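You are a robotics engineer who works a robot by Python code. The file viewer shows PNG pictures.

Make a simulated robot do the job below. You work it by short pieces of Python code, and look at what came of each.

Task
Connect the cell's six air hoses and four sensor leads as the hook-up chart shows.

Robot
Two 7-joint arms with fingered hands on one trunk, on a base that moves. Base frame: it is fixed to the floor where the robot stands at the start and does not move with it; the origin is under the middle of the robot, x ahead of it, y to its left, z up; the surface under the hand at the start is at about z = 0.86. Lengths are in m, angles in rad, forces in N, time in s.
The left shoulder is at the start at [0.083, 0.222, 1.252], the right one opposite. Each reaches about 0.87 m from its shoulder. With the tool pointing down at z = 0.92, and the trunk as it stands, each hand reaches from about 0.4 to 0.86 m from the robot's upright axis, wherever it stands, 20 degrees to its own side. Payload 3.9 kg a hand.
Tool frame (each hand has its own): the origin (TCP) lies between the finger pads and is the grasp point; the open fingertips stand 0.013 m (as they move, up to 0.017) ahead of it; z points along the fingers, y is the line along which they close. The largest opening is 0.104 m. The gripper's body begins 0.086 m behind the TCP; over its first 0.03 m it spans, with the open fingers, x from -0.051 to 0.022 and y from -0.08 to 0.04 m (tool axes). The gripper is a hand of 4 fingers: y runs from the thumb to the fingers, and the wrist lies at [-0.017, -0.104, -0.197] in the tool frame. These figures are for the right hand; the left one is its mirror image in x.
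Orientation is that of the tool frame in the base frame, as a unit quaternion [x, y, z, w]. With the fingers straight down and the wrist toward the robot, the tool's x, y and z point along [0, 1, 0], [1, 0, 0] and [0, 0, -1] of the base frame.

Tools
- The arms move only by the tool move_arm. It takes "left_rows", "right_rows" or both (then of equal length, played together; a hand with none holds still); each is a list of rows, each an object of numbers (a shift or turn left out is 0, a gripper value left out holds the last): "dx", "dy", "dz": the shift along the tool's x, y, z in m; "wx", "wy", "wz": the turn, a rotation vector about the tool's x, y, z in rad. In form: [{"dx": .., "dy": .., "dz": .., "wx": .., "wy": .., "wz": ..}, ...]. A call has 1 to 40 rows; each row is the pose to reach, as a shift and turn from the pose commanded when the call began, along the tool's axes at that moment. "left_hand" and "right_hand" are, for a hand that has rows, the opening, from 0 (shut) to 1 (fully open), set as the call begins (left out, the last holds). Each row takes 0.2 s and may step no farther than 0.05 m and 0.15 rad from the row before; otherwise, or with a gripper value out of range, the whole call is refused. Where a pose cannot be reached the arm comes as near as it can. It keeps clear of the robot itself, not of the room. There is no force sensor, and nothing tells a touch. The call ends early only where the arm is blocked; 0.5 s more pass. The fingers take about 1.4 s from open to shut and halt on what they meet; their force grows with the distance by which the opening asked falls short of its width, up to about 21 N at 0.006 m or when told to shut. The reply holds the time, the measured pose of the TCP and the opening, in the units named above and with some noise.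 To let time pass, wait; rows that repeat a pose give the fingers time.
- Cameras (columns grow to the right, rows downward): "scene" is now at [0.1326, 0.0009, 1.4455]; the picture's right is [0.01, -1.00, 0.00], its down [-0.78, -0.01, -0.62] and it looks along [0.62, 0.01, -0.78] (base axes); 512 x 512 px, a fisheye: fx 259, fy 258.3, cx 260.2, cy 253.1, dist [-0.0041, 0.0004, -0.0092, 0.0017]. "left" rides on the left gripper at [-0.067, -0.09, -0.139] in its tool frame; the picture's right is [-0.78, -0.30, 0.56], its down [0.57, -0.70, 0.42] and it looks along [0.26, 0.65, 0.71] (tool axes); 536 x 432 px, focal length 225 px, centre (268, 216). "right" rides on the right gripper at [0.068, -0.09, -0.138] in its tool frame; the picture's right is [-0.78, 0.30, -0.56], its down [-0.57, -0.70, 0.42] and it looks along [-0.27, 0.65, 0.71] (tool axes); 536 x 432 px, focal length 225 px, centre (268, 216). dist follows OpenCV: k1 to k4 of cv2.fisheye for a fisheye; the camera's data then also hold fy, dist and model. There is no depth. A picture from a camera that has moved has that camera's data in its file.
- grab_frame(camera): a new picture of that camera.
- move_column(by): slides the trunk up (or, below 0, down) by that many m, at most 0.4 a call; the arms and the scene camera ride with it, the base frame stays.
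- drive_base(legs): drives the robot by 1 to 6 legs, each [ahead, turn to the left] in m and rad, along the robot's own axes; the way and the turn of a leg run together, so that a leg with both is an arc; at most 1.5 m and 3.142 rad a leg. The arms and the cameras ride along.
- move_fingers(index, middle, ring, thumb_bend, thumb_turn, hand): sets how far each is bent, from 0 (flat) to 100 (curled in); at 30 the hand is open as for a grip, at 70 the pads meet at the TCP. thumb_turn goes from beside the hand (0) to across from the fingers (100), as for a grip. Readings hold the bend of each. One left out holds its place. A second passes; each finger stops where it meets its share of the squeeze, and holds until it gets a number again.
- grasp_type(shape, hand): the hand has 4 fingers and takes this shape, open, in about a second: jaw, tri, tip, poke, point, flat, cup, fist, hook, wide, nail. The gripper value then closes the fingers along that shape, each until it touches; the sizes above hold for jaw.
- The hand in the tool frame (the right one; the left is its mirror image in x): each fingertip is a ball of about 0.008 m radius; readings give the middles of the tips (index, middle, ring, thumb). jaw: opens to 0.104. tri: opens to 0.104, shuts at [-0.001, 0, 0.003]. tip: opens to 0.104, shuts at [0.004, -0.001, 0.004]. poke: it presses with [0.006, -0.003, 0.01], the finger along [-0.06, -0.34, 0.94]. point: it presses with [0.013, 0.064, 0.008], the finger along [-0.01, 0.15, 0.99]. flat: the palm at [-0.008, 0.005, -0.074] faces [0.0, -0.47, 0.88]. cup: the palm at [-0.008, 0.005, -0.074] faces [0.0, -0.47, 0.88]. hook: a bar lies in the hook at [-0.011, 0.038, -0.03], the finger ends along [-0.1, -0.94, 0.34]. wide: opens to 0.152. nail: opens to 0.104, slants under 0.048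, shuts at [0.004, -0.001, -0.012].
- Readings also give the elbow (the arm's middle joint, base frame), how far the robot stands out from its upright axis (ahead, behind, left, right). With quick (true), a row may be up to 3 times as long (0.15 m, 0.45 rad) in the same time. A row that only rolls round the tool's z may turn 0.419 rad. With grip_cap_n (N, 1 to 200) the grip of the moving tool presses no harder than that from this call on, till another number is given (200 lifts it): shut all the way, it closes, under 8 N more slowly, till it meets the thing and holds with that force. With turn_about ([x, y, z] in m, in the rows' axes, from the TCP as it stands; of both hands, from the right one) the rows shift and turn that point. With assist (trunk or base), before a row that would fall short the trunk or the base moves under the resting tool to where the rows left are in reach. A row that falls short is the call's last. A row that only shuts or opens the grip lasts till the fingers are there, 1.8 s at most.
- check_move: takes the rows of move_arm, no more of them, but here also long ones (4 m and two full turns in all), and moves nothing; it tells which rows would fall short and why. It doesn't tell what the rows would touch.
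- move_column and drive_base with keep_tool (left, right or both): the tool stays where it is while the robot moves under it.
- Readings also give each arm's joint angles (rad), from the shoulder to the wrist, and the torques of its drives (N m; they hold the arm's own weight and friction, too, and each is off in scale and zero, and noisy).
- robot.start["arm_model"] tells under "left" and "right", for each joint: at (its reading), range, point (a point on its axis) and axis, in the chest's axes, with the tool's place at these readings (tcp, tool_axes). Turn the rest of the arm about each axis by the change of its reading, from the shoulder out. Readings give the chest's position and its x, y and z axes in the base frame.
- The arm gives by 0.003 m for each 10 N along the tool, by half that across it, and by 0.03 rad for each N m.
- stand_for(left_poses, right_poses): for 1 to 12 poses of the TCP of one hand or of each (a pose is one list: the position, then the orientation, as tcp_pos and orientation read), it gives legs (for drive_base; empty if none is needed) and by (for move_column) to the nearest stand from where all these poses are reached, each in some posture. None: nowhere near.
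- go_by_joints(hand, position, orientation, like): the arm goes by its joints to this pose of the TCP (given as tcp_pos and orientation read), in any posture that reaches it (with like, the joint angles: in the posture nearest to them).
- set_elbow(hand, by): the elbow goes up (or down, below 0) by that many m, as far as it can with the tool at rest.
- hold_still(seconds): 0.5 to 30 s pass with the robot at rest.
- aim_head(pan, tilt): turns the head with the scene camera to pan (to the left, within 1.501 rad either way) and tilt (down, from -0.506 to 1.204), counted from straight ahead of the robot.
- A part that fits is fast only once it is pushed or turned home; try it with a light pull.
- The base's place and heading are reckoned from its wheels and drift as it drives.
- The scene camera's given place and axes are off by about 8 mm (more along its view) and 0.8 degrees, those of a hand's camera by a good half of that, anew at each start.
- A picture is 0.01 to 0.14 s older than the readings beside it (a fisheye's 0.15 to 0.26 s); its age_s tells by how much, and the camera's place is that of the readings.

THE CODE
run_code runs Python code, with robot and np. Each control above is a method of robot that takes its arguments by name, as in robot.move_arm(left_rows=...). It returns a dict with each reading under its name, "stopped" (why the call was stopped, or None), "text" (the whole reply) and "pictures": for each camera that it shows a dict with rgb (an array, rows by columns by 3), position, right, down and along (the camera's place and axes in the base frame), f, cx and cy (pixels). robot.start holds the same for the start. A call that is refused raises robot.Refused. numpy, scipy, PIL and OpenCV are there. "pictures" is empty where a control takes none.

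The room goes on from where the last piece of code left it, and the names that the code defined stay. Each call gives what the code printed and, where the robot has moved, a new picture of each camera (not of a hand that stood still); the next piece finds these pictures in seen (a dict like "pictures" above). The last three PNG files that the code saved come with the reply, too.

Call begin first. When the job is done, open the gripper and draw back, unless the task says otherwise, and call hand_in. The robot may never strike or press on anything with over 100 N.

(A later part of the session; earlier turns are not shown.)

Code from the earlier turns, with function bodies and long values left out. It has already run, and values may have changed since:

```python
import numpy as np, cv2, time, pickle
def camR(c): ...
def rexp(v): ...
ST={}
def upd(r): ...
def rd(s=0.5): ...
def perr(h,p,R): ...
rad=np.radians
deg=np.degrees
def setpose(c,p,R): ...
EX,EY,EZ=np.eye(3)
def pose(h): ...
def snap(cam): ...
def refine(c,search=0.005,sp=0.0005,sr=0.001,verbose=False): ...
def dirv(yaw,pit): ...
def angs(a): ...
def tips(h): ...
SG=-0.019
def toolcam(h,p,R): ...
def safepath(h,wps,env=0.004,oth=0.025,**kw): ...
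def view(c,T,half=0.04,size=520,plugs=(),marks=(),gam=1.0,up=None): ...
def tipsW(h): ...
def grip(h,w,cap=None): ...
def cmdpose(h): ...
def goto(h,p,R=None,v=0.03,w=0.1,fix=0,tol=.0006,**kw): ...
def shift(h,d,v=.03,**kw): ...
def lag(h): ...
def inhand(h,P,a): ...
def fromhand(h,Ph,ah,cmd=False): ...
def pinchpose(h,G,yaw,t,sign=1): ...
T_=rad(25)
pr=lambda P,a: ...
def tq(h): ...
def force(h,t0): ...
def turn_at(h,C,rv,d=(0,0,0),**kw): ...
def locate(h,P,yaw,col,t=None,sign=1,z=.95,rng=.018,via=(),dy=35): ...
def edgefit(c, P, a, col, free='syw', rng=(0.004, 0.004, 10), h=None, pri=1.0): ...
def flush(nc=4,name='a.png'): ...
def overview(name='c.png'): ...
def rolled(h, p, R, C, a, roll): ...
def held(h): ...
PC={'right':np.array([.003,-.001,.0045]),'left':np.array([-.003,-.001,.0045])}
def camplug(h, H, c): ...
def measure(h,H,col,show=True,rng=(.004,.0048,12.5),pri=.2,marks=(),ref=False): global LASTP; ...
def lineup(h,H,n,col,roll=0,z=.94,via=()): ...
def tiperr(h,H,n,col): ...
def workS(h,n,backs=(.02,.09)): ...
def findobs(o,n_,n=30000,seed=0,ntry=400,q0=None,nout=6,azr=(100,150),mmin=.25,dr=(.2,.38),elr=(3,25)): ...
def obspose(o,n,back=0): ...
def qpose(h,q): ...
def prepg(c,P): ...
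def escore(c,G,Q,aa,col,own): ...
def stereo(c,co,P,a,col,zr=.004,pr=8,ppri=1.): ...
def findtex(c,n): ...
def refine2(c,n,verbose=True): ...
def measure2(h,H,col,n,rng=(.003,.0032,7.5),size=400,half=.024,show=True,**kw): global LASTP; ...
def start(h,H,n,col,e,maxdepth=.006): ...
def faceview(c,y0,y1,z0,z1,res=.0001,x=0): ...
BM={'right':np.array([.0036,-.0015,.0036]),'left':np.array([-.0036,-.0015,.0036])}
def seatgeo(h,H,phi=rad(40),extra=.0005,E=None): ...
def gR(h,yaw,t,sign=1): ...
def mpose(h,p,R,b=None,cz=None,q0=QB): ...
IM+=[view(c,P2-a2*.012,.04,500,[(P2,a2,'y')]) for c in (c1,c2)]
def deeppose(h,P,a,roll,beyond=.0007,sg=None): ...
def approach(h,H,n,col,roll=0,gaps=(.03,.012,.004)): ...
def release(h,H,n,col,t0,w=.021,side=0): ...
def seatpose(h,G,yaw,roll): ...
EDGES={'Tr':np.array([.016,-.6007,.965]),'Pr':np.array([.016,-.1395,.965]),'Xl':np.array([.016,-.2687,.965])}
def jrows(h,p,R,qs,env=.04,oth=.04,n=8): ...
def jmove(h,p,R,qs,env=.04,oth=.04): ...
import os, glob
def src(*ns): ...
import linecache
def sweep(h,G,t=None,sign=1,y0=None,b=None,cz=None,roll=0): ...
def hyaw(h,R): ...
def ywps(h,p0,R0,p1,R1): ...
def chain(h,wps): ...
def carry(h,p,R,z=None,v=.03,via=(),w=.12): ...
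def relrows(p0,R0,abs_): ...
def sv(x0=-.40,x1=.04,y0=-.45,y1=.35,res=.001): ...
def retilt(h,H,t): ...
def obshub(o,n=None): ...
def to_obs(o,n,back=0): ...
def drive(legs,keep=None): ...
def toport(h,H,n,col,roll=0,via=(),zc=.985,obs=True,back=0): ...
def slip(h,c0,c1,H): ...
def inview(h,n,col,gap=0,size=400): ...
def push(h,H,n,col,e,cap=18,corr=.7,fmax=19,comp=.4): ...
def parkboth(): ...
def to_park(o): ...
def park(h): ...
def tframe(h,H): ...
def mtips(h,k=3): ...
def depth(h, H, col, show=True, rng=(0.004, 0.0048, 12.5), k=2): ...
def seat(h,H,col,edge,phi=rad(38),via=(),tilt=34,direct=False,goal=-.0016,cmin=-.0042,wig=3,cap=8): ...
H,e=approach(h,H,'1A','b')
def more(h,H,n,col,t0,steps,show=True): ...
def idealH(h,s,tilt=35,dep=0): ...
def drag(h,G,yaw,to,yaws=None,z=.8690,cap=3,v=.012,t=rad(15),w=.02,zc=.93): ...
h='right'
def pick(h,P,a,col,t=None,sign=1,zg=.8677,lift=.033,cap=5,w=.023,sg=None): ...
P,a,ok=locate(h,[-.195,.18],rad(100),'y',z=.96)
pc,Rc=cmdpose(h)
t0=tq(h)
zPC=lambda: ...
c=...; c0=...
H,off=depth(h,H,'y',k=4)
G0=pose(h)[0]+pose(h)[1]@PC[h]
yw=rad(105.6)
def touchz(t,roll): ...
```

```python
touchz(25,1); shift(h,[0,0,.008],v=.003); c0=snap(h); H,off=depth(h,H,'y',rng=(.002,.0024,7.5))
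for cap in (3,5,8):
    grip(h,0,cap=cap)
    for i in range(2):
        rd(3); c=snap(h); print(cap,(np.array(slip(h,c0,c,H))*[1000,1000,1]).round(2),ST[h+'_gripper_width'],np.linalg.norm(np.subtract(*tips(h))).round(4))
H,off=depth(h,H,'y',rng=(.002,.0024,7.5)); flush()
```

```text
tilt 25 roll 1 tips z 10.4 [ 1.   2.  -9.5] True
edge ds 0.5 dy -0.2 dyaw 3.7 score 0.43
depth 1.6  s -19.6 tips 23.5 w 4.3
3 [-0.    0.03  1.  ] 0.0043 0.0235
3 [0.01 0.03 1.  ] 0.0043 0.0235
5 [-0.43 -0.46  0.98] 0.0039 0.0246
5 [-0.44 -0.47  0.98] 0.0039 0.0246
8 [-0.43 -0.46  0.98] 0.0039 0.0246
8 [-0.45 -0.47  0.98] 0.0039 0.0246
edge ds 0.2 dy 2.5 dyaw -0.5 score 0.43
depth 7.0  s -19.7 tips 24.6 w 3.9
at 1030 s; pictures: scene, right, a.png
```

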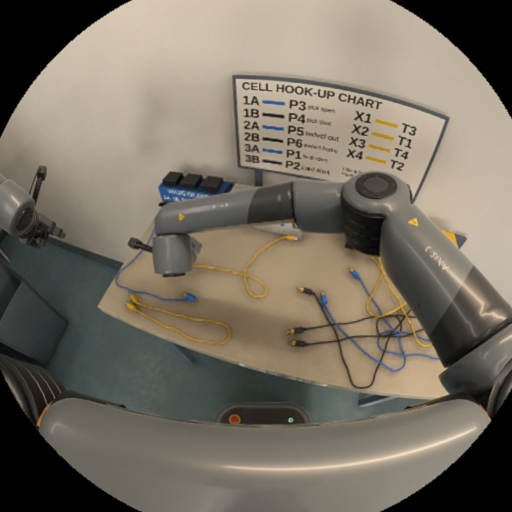

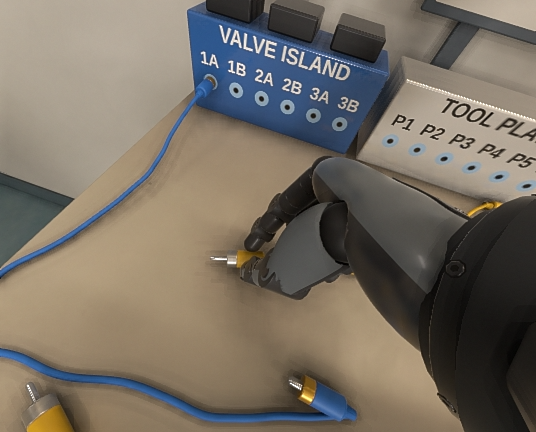

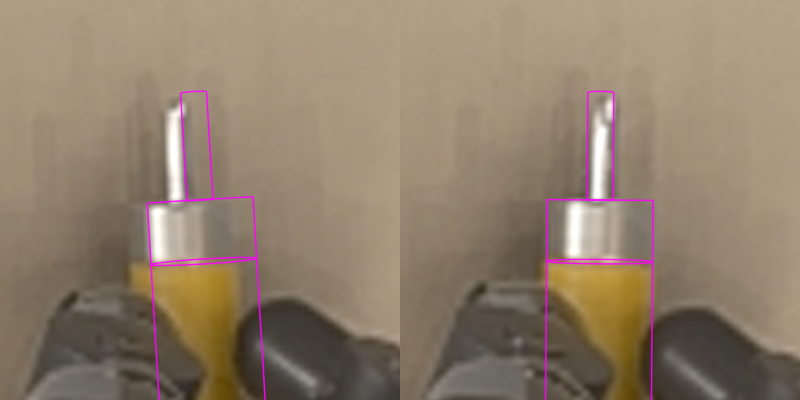

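```python
s=open('lib10.py').read(); i=s.index('def edgefit'); j=s.index('def pick(')
code=s[i:j].replace("    def pp(x):","    FF=feats(c['rgb'][y0:y0+90,x0:x0+90],col); FF=FF[0] if col=='y' else FF[1]; sc_=(-.0095,-.011) if col=='y' else (-.0025,-.0055)\n    def pp(x):",1)
code=code.replace("        return -np.average(","        Uc=proj(c,[Q+aa*s+n*r for r in (.0052,-.0052,.0086,-.0086) for s in sc_]); fc=ndi.map_coordinates(FF,[Uc[:,1]-y0,Uc[:,0]-x0],order=1,mode='nearest')\n        return -.25*(fc[:4].mean()-fc[4:].mean())-np.average(",1)
exec(code); open('lib12.py','w').write(code)
H,off=depth(h,H,'y')
p0,R0=cmdpose(h); t0=tq(h)
safepath(h,chain(h,[(p0+[0,0,.09],R0),(np.r_[-.2,.03,.99],gR(h,rad(60),T_))]),v=.015,w=.07); print(held(h)); sv(-.35,.02,-.35,.3)
safepath(h,chain(h,[(np.r_[-.14,-.15,1.0],gR(h,rad(5),T_))]),v=.015,w=.07); print(held(h)); H,off=depth(h,H,'y'); sv(-.35,.02,-.35,.3); flush(2)
```

```text
edge ds -0.2 dy 0.5 dyaw -1.1 score 0.69
depth 8.2  s -19.5 tips 24.6 w 3.9
True
True
edge ds -0.0 dy -0.1 dyaw -3.8 score 0.87
depth 7.6  s -19.3 tips 23.2 w 6.9
at 1038 s; pictures: scene, right, a.png
```

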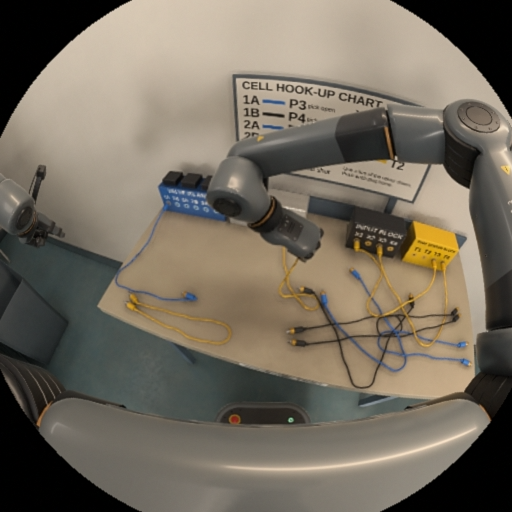

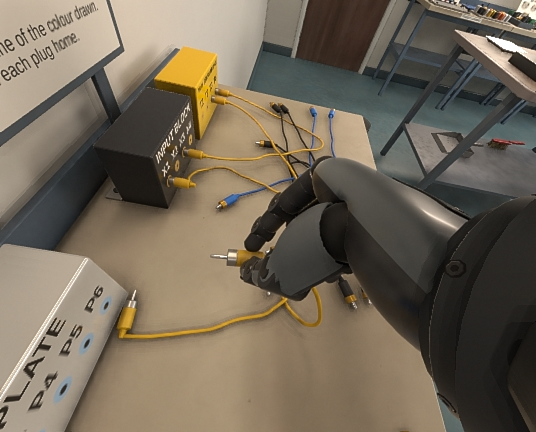

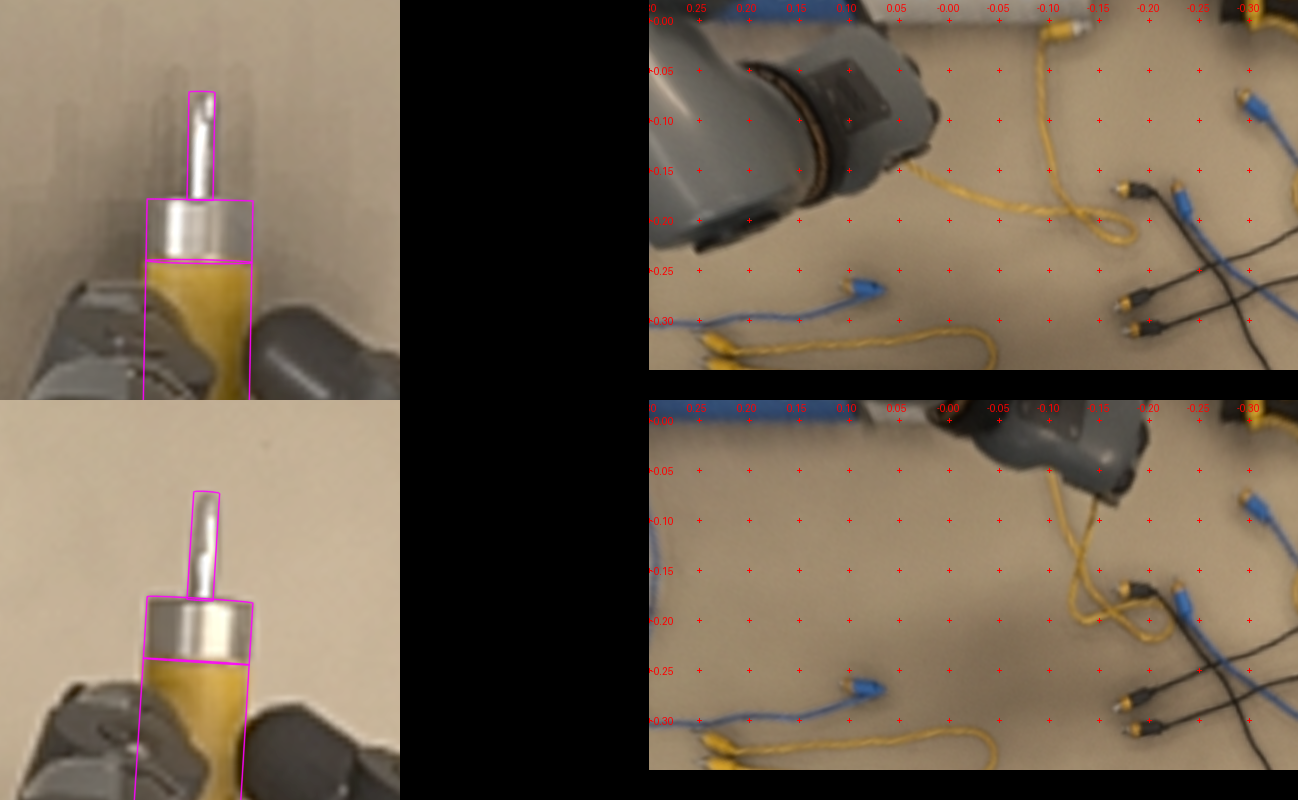

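```python
LB={'left':.0009,'right':-.0016}
def depth(h,H,col,show=True,rng=(.004,.0048,12.5),k=2):
    T=mtips(h,k); c=snap(h); tc=dict(toolcam(h,np.zeros(3),np.eye(3)),rgb=c['rgb'],cam=h)
    n,dn=tframe(h,H); Q=np.array([H[1],np.cross(-dn,H[1]),-dn]); cc=setpose(tc,Q@tc['position'],Q@camR(tc))
    P,a=edgefit(cc,Q@H[0],EX,col,rng=rng,pri=.2); P,a=Q.T@P,Q.T@a
    M=T.mean(0)+n*LB[h]; G=P+a*((M-P)@a); v=G-tc['position']; v-=a*(v@a); v/=np.linalg.norm(v)
    n2,dn2=tframe(h,(P,a)); k_=((M-G)@n2)/(v@n2); P=P+v*k_; G=G+v*k_
    off=(G-T.mean(0))@dn2; print('depth %.1f  s %.1f tips %.1f w %.1f'%(off*1000,(G-P)@a*1000,np.linalg.norm(T[0]-T[1])*1000,ST[h+'_gripper_width']*1000))
    if show: IM.append(view(cc,Q@P,.026,400,[(Q@P,Q@a,col)],gam=.75))
    return (P,a),off
H,off=depth(h,H,'y',show=False); print(H)
p,R,d,_,_=seatgeo(h,retilt(h,H,rad(34)),rad(38),0,EDGES['Pr'])
safepath(h,chain(h,[(p+[-.07,0,0]+d*.03,R),(p+d*.025,R)]),v=.012,w=.06); assert held(h)
H,off=seat(h,H,'y','Pr',direct=True); print(H); flush()
```

```text
edge ds -0.0 dy 0.1 dyaw 0.2 score 0.85
depth 1.4  s -19.4 tips 23.2 w 6.8
(array([ 0.0195, -0.0092,  0.0136]), array([ 0.8519, -0.3112,  0.4213]))
Traceback (most recent call last):
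  File "code163", line 13, in <module>
    safepath(h,chain(h,[(p+[-.07,0,0]+d*.03,R),(p+d*.025,R)]),v=.012,w=.06); assert held(h)
                                                                                    ~~~~^^^
AssertionError
at 1044 s; pictures: scene, right
```

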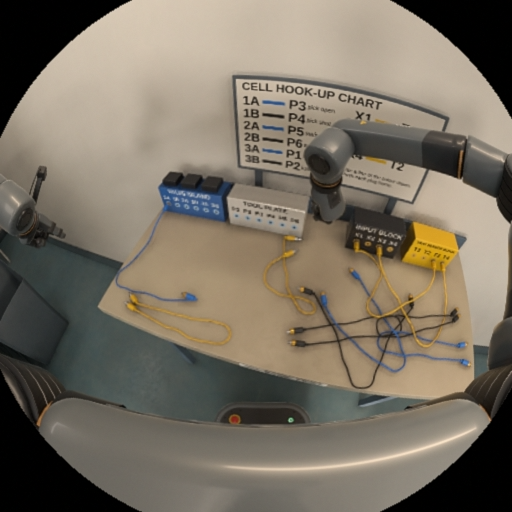

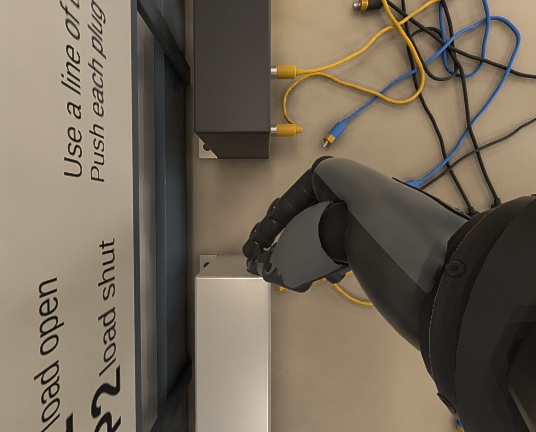

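```python
LB['right']=-.0002; IM.clear()
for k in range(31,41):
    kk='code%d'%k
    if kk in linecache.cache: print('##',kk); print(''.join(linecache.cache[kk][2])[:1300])
print(sorted(os.listdir('pics'))[:10],len(os.listdir('pics')))
```

```text
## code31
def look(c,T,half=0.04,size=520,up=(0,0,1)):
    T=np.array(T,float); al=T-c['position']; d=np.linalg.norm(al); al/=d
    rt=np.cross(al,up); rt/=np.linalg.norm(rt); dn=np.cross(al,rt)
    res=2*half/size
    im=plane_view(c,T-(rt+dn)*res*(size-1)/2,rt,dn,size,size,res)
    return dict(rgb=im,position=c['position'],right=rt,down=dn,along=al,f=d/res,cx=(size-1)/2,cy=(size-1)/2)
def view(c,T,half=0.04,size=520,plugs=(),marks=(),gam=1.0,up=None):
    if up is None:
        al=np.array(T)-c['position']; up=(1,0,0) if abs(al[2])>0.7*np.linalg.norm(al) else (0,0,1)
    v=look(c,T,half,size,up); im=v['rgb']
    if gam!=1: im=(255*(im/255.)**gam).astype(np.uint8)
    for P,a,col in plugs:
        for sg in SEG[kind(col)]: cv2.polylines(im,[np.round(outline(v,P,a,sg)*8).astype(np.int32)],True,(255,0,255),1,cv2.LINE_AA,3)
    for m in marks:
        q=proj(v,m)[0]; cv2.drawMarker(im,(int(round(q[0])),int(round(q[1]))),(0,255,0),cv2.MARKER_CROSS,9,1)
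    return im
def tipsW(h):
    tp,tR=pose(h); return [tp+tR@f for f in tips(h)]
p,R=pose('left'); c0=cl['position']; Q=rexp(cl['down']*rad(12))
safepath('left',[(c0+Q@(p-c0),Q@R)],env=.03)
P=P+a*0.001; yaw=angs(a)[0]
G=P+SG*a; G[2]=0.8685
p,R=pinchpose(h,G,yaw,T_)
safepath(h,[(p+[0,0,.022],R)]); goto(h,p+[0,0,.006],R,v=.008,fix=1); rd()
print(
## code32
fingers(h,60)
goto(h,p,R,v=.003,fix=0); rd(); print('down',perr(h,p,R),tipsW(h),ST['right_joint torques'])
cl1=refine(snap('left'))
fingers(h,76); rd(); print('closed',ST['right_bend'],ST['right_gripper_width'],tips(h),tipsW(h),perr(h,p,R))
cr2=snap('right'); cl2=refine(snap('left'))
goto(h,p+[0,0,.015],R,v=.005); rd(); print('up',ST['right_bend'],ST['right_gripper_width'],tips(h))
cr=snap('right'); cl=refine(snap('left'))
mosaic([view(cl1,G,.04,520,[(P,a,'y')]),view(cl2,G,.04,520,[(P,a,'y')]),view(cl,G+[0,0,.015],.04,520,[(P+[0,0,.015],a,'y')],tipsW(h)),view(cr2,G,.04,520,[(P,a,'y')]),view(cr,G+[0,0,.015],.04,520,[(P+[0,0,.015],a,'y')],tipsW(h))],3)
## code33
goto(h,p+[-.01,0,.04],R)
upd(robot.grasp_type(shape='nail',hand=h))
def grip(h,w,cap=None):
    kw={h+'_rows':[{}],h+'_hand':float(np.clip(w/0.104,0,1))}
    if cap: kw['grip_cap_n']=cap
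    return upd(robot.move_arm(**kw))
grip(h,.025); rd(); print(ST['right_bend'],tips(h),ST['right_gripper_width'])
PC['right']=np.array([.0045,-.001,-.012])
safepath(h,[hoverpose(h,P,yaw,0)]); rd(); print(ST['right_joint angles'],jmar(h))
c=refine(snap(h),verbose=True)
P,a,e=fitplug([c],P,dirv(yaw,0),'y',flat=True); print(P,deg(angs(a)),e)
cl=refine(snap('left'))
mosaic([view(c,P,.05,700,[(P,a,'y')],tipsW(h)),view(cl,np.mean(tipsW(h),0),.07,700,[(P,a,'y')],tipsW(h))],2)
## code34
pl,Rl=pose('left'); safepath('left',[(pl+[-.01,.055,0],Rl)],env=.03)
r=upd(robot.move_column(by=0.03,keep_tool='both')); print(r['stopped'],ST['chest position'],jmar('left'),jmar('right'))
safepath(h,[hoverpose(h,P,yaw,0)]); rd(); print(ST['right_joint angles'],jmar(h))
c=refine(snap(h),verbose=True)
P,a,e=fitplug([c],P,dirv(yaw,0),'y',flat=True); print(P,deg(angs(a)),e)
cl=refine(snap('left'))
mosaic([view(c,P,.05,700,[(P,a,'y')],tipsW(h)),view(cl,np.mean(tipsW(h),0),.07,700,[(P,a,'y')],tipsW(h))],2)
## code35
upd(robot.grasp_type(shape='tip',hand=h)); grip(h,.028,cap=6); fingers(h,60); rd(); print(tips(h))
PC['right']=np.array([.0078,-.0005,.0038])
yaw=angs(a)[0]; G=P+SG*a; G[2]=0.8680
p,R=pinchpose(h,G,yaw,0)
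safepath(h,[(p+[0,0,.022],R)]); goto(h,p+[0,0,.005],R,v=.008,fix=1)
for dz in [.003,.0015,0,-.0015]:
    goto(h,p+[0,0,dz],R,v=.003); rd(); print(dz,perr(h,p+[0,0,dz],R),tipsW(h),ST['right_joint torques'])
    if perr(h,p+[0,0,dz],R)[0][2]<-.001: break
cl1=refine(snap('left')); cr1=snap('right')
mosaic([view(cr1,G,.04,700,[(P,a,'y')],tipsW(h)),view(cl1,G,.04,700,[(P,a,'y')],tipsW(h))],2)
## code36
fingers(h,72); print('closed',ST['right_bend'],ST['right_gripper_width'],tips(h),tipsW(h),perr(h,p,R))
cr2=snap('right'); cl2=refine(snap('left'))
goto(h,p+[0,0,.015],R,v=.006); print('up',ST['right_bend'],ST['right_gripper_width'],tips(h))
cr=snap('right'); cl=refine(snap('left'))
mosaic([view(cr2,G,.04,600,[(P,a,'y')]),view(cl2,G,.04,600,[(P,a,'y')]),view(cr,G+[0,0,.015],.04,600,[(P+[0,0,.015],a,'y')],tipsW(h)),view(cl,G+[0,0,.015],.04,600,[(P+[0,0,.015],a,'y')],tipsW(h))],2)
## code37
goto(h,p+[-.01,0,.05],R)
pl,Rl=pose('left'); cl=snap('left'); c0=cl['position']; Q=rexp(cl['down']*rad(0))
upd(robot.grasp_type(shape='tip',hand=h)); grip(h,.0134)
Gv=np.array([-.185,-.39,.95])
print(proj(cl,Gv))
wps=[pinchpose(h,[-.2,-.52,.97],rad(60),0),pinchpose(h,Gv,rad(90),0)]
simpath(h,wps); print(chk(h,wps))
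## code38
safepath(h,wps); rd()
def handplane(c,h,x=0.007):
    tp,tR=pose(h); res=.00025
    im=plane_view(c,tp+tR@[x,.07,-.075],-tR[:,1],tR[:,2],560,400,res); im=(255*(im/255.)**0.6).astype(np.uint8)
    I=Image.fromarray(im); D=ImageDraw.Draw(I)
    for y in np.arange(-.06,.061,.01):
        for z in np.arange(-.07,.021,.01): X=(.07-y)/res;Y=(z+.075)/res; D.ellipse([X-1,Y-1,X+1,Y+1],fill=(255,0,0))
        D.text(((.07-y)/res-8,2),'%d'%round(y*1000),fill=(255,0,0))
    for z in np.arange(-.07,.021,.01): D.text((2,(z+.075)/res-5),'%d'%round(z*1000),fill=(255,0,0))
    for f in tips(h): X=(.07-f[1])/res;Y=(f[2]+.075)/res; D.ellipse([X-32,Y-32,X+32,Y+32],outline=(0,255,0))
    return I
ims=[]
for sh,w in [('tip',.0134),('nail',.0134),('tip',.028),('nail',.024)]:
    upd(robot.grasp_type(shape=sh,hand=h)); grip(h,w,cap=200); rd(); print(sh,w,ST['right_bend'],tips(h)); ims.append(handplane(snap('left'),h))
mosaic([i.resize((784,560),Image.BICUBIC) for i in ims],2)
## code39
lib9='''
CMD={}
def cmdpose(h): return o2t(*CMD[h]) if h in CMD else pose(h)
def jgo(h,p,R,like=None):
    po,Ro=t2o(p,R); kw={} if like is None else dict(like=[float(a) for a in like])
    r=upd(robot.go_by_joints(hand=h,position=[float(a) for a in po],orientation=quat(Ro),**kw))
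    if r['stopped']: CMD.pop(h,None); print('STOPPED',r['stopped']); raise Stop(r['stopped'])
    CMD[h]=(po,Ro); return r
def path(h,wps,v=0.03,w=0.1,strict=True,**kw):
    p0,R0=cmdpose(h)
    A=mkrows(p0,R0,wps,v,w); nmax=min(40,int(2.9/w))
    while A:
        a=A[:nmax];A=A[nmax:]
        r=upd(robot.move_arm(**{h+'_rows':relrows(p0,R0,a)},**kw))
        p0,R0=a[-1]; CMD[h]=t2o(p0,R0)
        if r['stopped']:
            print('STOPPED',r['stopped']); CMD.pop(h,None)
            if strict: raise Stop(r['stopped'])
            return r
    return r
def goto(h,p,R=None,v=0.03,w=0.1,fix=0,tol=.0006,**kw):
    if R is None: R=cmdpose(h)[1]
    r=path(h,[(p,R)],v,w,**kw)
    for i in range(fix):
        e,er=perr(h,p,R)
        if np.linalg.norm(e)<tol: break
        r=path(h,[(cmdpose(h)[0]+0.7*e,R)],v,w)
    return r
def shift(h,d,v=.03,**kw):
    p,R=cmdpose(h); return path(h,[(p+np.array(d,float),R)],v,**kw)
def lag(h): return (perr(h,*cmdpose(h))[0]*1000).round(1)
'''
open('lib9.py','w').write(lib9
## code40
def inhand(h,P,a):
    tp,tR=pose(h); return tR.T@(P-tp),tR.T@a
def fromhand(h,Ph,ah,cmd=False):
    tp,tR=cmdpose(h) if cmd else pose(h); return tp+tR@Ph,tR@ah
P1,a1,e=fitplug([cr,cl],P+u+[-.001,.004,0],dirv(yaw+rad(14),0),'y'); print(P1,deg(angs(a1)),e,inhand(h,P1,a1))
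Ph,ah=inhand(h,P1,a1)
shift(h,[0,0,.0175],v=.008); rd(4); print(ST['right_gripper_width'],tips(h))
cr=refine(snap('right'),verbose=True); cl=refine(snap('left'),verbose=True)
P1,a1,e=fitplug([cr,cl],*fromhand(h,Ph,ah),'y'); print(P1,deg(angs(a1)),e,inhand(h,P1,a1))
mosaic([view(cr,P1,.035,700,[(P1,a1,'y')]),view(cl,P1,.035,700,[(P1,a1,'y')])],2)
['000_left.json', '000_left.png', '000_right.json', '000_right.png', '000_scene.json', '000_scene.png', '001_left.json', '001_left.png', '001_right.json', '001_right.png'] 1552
at 1044 s; pictures: none, as the robot has not moved
```

```python
grip('right',.026); carry('right',*park('right'),via=[(cmdpose('right')[0]+[-.1,0,.05],cmdpose('right')[1])])
h='left'; upd(robot.grasp_type(shape='nail',hand=h))
for w in (.034,.024,.018,.0134,.006,0):
    grip(h,w,cap=200); T=mtips(h,3); print(w,ST['left_bend'],T.round(4).tolist(),ST['left_gripper_width'])
grip(h,.026); overview()
```

```text
park right [ 42.     0.56 -20.     0.09]
0.034 [69.0, 93.0, 95.0, 50.0, 100.0] [[-0.0089, 0.0235, -0.012], [-0.0012, -0.0255, -0.0126]] 0.0347
0.024 [72.0, 93.0, 95.0, 50.0, 100.0] [[-0.0092, 0.0189, -0.0123], [-0.0008, -0.02, -0.0131]] 0.024
0.018 [73.0, 93.0, 95.0, 50.0, 100.0] [[-0.0084, 0.0152, -0.0125], [-0.0005, -0.0161, -0.0136]] 0.0175
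0.0134 [73.0, 93.0, 95.0, 50.0, 100.0] [[-0.0078, 0.0127, -0.012], [-0.0007, -0.0149, -0.0128]] 0.0127
0.006 [75.0, 93.0, 95.0, 50.0, 100.0] [[-0.0081, 0.0083, -0.0118], [-0.0006, -0.0114, -0.0142]] 0.006
0 [77.0, 100.0, 100.0, 57.0, 100.0] [[-0.0071, 0.0024, -0.0128], [0.0007, -0.0047, -0.015]] 0.0
at 1062 s; pictures: scene, right, c.png
```

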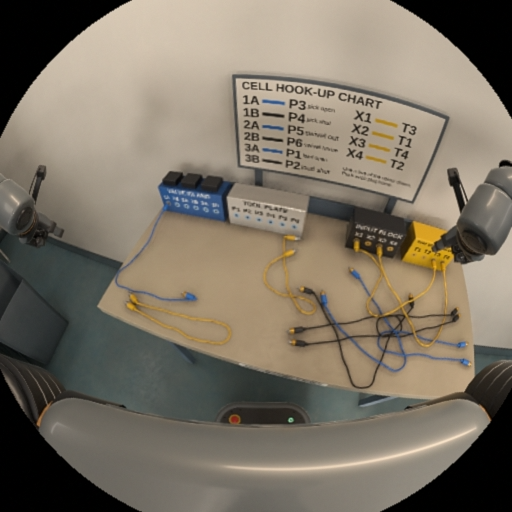

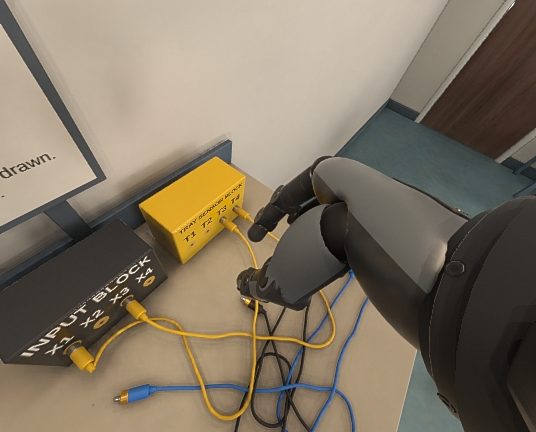

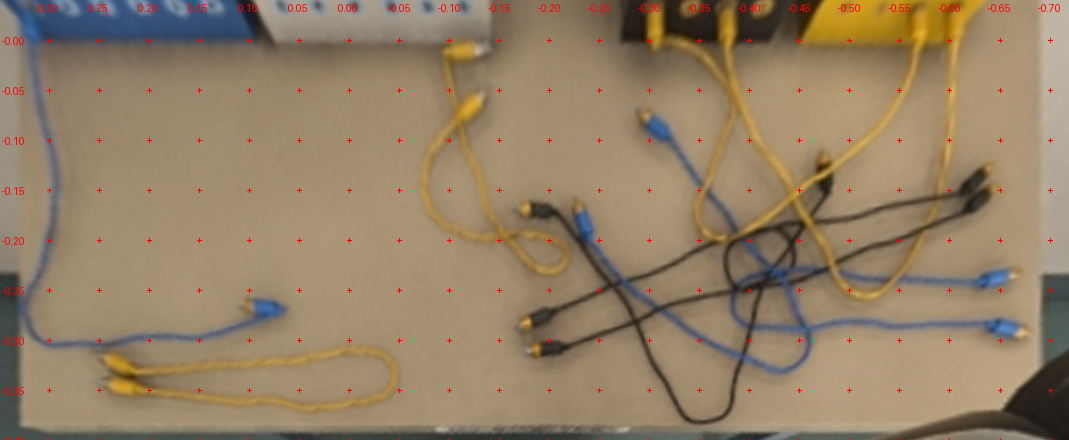

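```python
upd(robot.grasp_type(shape='tip',hand='left')); grip('left',.026)
h='right'; P,a,ok=locate(h,[-.075,-.297],rad(38),'b',z=.97); assert ok
to_obs('left','X1')
upd(robot.grasp_type(shape='nail',hand=h)); grip(h,.024,cap=200); print(mtips(h,3))
co=refine(snap('left')); IM.append(view(co,P-a*.018+[0,0,.02],.05,600,[(P,a,'b')],tipsW(h),gam=.7)); flush()
```

```text
located [-0.0764 -0.2904] yaw 49.3 coarse 0.055 fit 0.086 moved 1.2 mm
[[ 0.0094  0.0192 -0.0124]
 [ 0.0007 -0.0201 -0.0125]]
at 1081 s; pictures: scene, right, left, a.png
```

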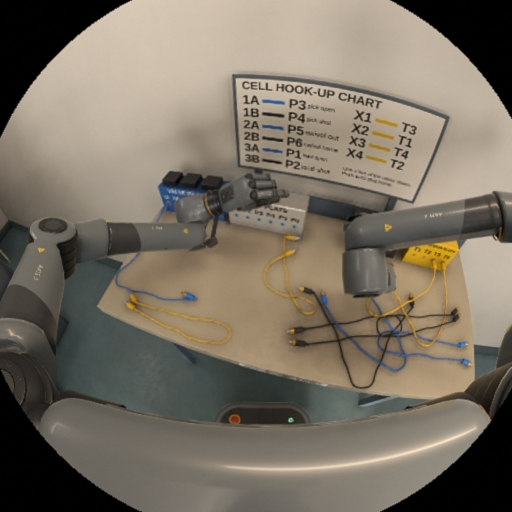

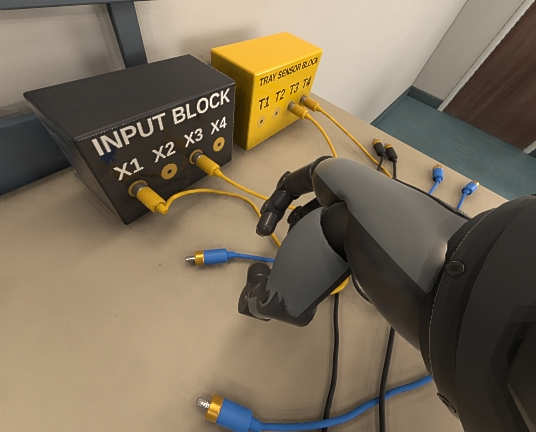

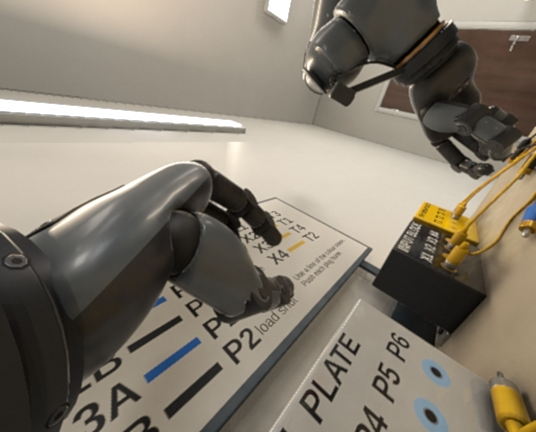

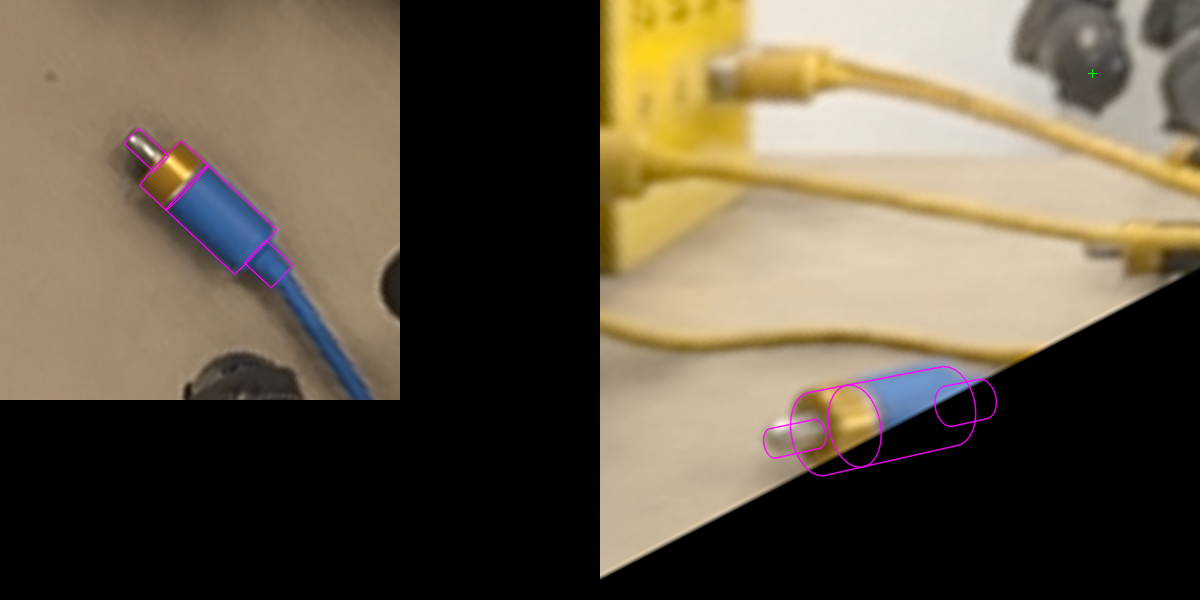

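```python
pl,Rl=cmdpose('left'); c0=co['position']; Q=rexp(co['down']*rad(14))
safepath('left',[(c0+Q@(pl-c0)+[-.02,-.05,0.0],Q@Rl)],env=.02)
PCt=dict(PC); PC['right']=np.array([.0045,-.001,-.0125])
G=P+SG*a; G[2]=.869; p,R=pinchpose(h,G,angs(a)[0],rad(10))
safepath(h,[(p+[0,0,.025],R)]); goto(h,p+[0,0,.007],R,v=.008); e=perr(h,p+[0,0,.007],R)[0]; t0=tq(h); e[2]=0
goto(h,p+.7*e,R,v=.0025); print('down',lag(h),force(h,t0),np.round(tipsW(h),4))
co=refine(snap('left')); IM.append(view(co,G+[0,0,.008],.03,500,[(P,a,'b')],tipsW(h),gam=.6))
grip(h,0,cap=5); print('closed',ST['right_gripper_width'],tips(h),lag(h),force(h,t0),np.round(tipsW(h),4))
co=refine(snap('left')); IM.append(view(co,G+[0,0,.008],.03,500,[(P,a,'b')],tipsW(h),gam=.6))
shift(h,[0,0,.016],v=.008); print('up',ST['right_gripper_width'],tips(h))
co=refine(snap('left')); IM.append(view(co,G+[0,0,.02],.03,500,[(P+[0,0,.016],a,'b')],tipsW(h),gam=.6)); IM.append(view(snap(h),G+[0,0,.016],.03,500,[(P+[0,0,.016],a,'b')],tipsW(h),gam=.6)); flush(3)
PC.update(PCt)
```

```text
sim right: env 0.033 other 0.021 jmar 0.35 err 0.0000 [ 1.57  1.15 -1.93  1.97 -2.1   1.38 -0.5 ]
every row is in reach
Traceback (most recent call last):
  File "code167", line 5, in <module>
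    safepath(h,[(p+[0,0,.025],R)]); goto(h,p+[0,0,.007],R,v=.008); e=perr(h,p+[0,0,.007],R)[0]; t0=tq(h); e[2]=0
    ~~~~~~~~^^^^^^^^^^^^^^^^^^^^^^
  File "code30", line 11, in safepath
    simpath(h,wps); print(t); raise Stop('path refused')
                              ^^^^^^^^^^^^^^^^^^^^^^^^^^
Stop: path refused
at 1082 s; pictures: scene, left
```

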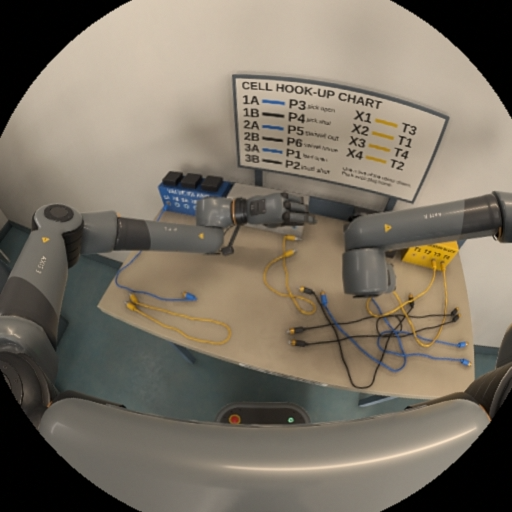

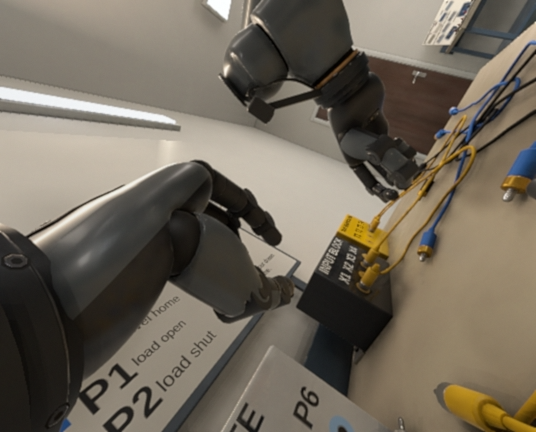

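```python
shift('left',[0,.035,0])
safepath(h,[(p+[0,0,.025],R)]); goto(h,p+[0,0,.007],R,v=.008); e=perr(h,p+[0,0,.007],R)[0]; t0=tq(h); e[2]=0
goto(h,p+.7*e,R,v=.0025); print('down',lag(h),force(h,t0),np.round(tipsW(h),4))
co=refine(snap('left')); IM.append(view(co,G+[0,0,.008],.03,500,[(P,a,'b')],tipsW(h),gam=.6))
grip(h,0,cap=5); print('closed',ST['right_gripper_width'],tips(h),lag(h),force(h,t0),np.round(tipsW(h),4))
co=refine(snap('left')); IM.append(view(co,G+[0,0,.008],.03,500,[(P,a,'b')],tipsW(h),gam=.6))
shift(h,[0,0,.016],v=.008); print('up',ST['right_gripper_width'],tips(h))
co=refine(snap('left')); IM.append(view(co,G+[0,0,.02],.03,500,[(P+[0,0,.016],a,'b')],tipsW(h),gam=.6)); IM.append(view(snap(h),G+[0,0,.016],.03,500,[(P+[0,0,.016],a,'b')],tipsW(h),gam=.6)); flush(3)
PC.update(PCt)
```

```text
down [ 0.1  1.2 -0.1] [-0.4 -0.   0.4] [[-0.0747 -0.3198  0.8692]
 [-0.1025 -0.2907  0.8691]]
closed 0.0105 (array([ 0.0082,  0.0105, -0.0126]), array([-0.0001, -0.0157, -0.0148])) [ 0.   1.2 -0.2] [-0.2 -0.4  0.4] [[-0.0802 -0.313   0.8696]
 [-0.1011 -0.2952  0.8712]]
up 0.0082 (array([ 0.0082,  0.0096, -0.0118]), array([ 0.0005, -0.0152, -0.0146]))
at 1089 s; pictures: scene, right, left, a.png
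```

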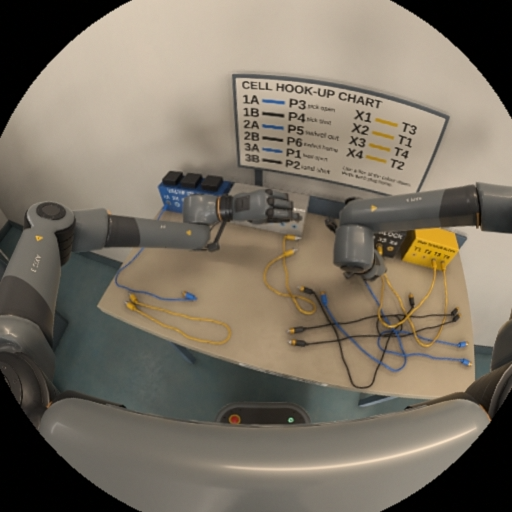

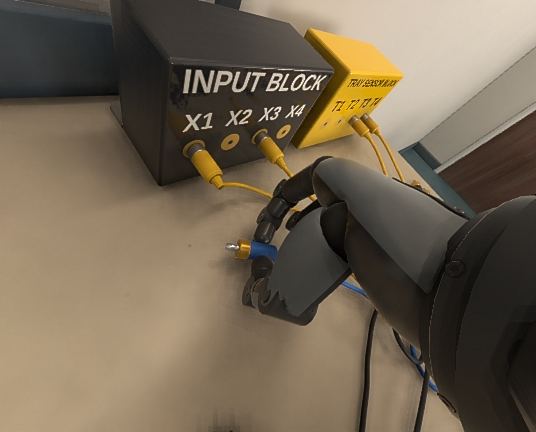

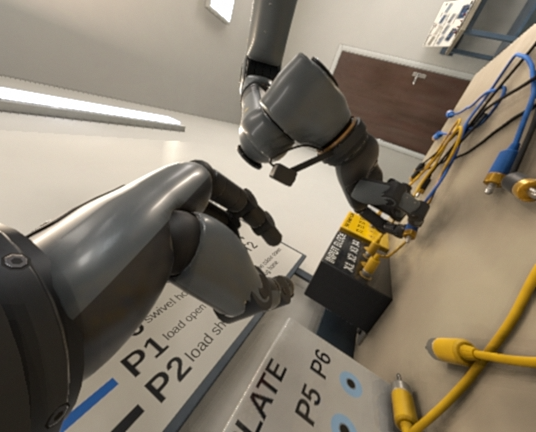

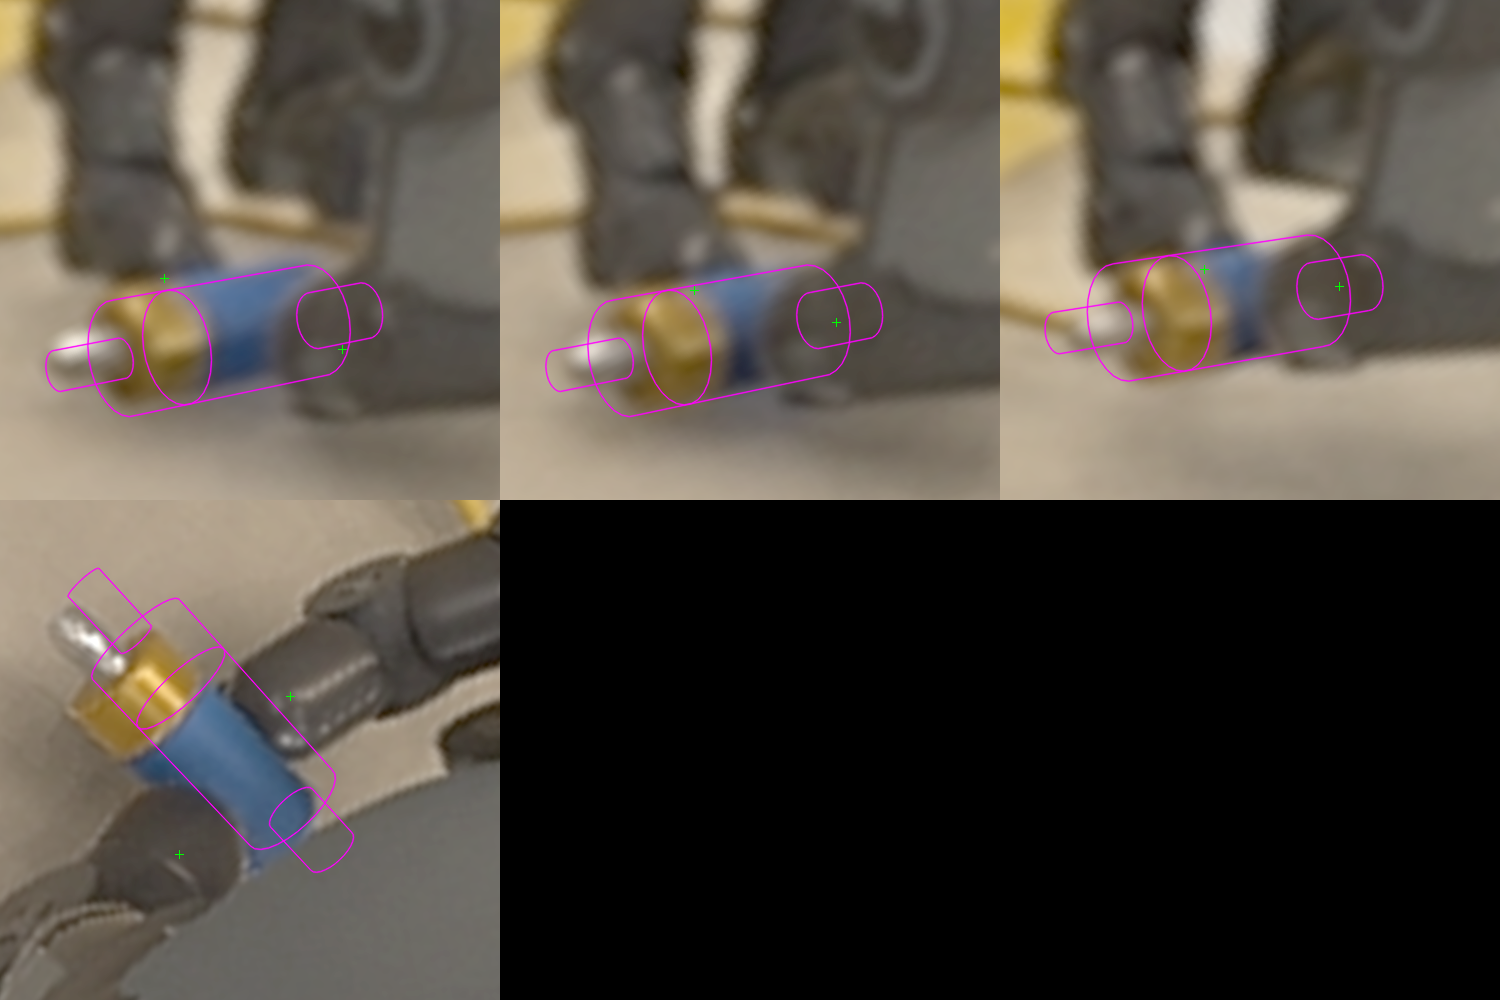

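```python
shift(h,[0,0,-.015],v=.005); grip(h,.028); shift(h,[-.005,0,.04],v=.015); shift('left',[0,.05,.02])
upd(robot.grasp_type(shape='tip',hand=h)); grip(h,.026)
P,a,ok=locate(h,P,angs(a)[0],'b',z=None); assert ok
H=pick(h,P,a,'b'); c0=snap(h)
def rep(tag): c=snap(h); print(tag,(np.array(slip(h,c0,c,H))*[1000,1000,1]).round(2),ST[h+'_gripper_width'],np.round(tips(h),4).tolist(),ST[h+'_bend'])
shift(h,[-.03,.03,.01],v=.01); rep('moved')
G=fromhand(h,*H)[0]+SG*fromhand(h,*H)[1]; aa=dirv(angs(fromhand(h,*H)[1])[0],0)
for k in range(4):
    turn_at(h,G,aa*rad(9.5),v=.01,w=.06); rep('roll %d'%((k+1)*9.5))
    if not held(h): break
flush()
```

```text
located [-0.078 -0.289] yaw 46.6 coarse 0.063 fit 0.084 moved 2.0 mm
down [ 0.8 -0.6 -1.8] [ 0.1  0.4 -2.2] closed 0.0079 0.0248 [ 1.3 -0.5 -0.7] [ 0.4 -2.1 -4.2] up 0.0053 0.0248
off by height 2.9 edge ds 0.2 dy 2.5 dyaw 4.5 score 0.91
depth 6.1  s -18.9 tips 24.8 w 5.3
moved [ 0.03 -0.01  0.99] 0.0054 [[0.0081, 0.0104, 0.0039], [0.0006, -0.0132, 0.0036]] [68.0, 97.0, 99.0, 68.0, 100.0]
roll 9 [0.04 0.4  0.99] 0.0054 [[0.0081, 0.0104, 0.0039], [0.0006, -0.0132, 0.0036]] [68.0, 97.0, 99.0, 68.0, 100.0]
roll 19 [0.05 0.87 0.97] 0.0054 [[0.0081, 0.0104, 0.0039], [0.0006, -0.0132, 0.0036]] [68.0, 97.0, 99.0, 68.0, 100.0]
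roll 28 [0.07 1.36 0.92] 0.0054 [[0.0081, 0.0104, 0.0039], [0.0006, -0.0132, 0.0036]] [68.0, 97.0, 99.0, 68.0, 100.0]
roll 38 [0.07 1.85 0.82] 0.0054 [[0.008, 0.0087, 0.0041], [0.0006, -0.0132, 0.0036]] [68.0, 97.0, 99.0, 68.0, 100.0]
at 1111 s; pictures: scene, right, left, a.png
```

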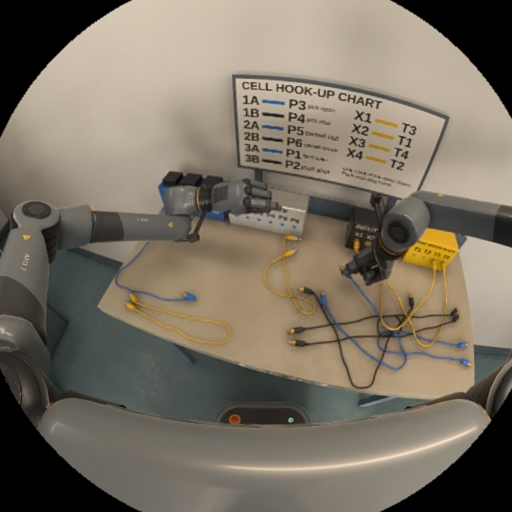

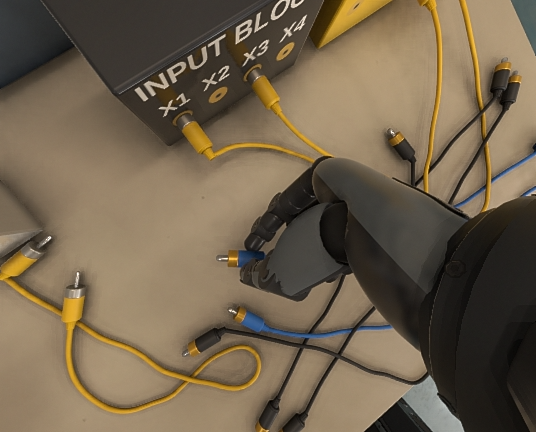

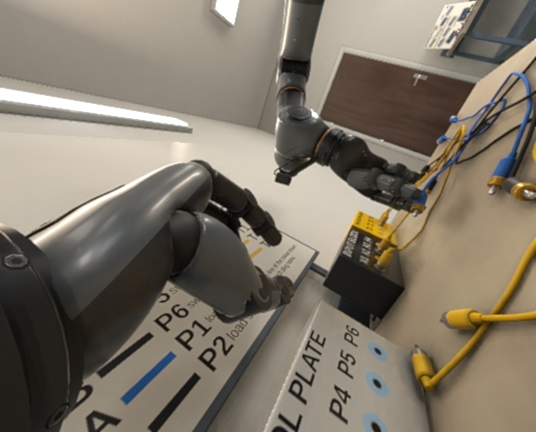

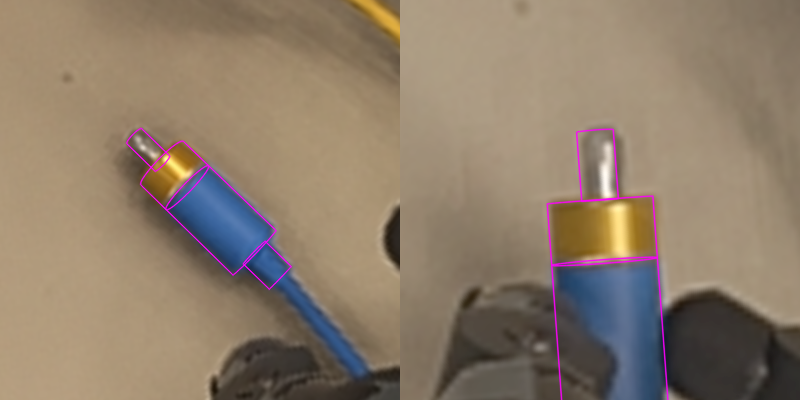

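```python
turn_at(h,G,-aa*rad(38),v=.01,w=.08); turn_at(h,G,-EZ*rad(45),d=(0.02,-.02,0),v=.01,w=.08); rep('back')
c=refine(snap(h),verbose=True); co=refine(snap('left'),verbose=True)
P1,a1,p,R=camplug(h,H,c); P2,a2=edgefit(c,P1,a1,'b',rng=(.003,.004,10),pri=.3); P2,a2=stereo(c,co,P2,a2,'b',zr=.005,pr=10,ppri=.5)
Hs=(R.T@(P2-p),R.T@a2); T=mtips(h,3); n,dn=tframe(h,Hs); Gs=Hs[0]+Hs[1]*((T.mean(0)-Hs[0])@Hs[1]); print('stereo depth %.1f lateral %.1f tilt %.1f'%((Gs-T.mean(0))@dn*1000,(Gs-T.mean(0))@n*1000,deg(np.arcsin(Hs[1][2]))))
for cc in (c,co): IM.append(view(cc,P2-a2*.012,.03,600,[(P2,a2,'b')],tipsW(h),gam=.6))
flush()
```

```text
back [0.12 0.41 0.91] 0.0055 [[0.008, 0.0087, 0.0041], [0.0006, -0.0132, 0.0036]] [69.0, 97.0, 99.0, 68.0, 100.0]
refine right ['X2', 'X4'] [-0.1  0.4 -0.3  0.2  0.2  0.5] res 0.06
refine left ['P5', 'P6'] [-0.8 -0.4 -0.4  0.3  0.4 -0.9] res 0.05
edge ds -0.1 dy -0.4 dyaw 2.7 score 0.98
stereo dz 1.7 dpitch -4.2  scores 0.77 0.68
stereo depth 3.4 lateral -0.4 tilt 29.2
at 1117 s; pictures: scene, right, a.png
```

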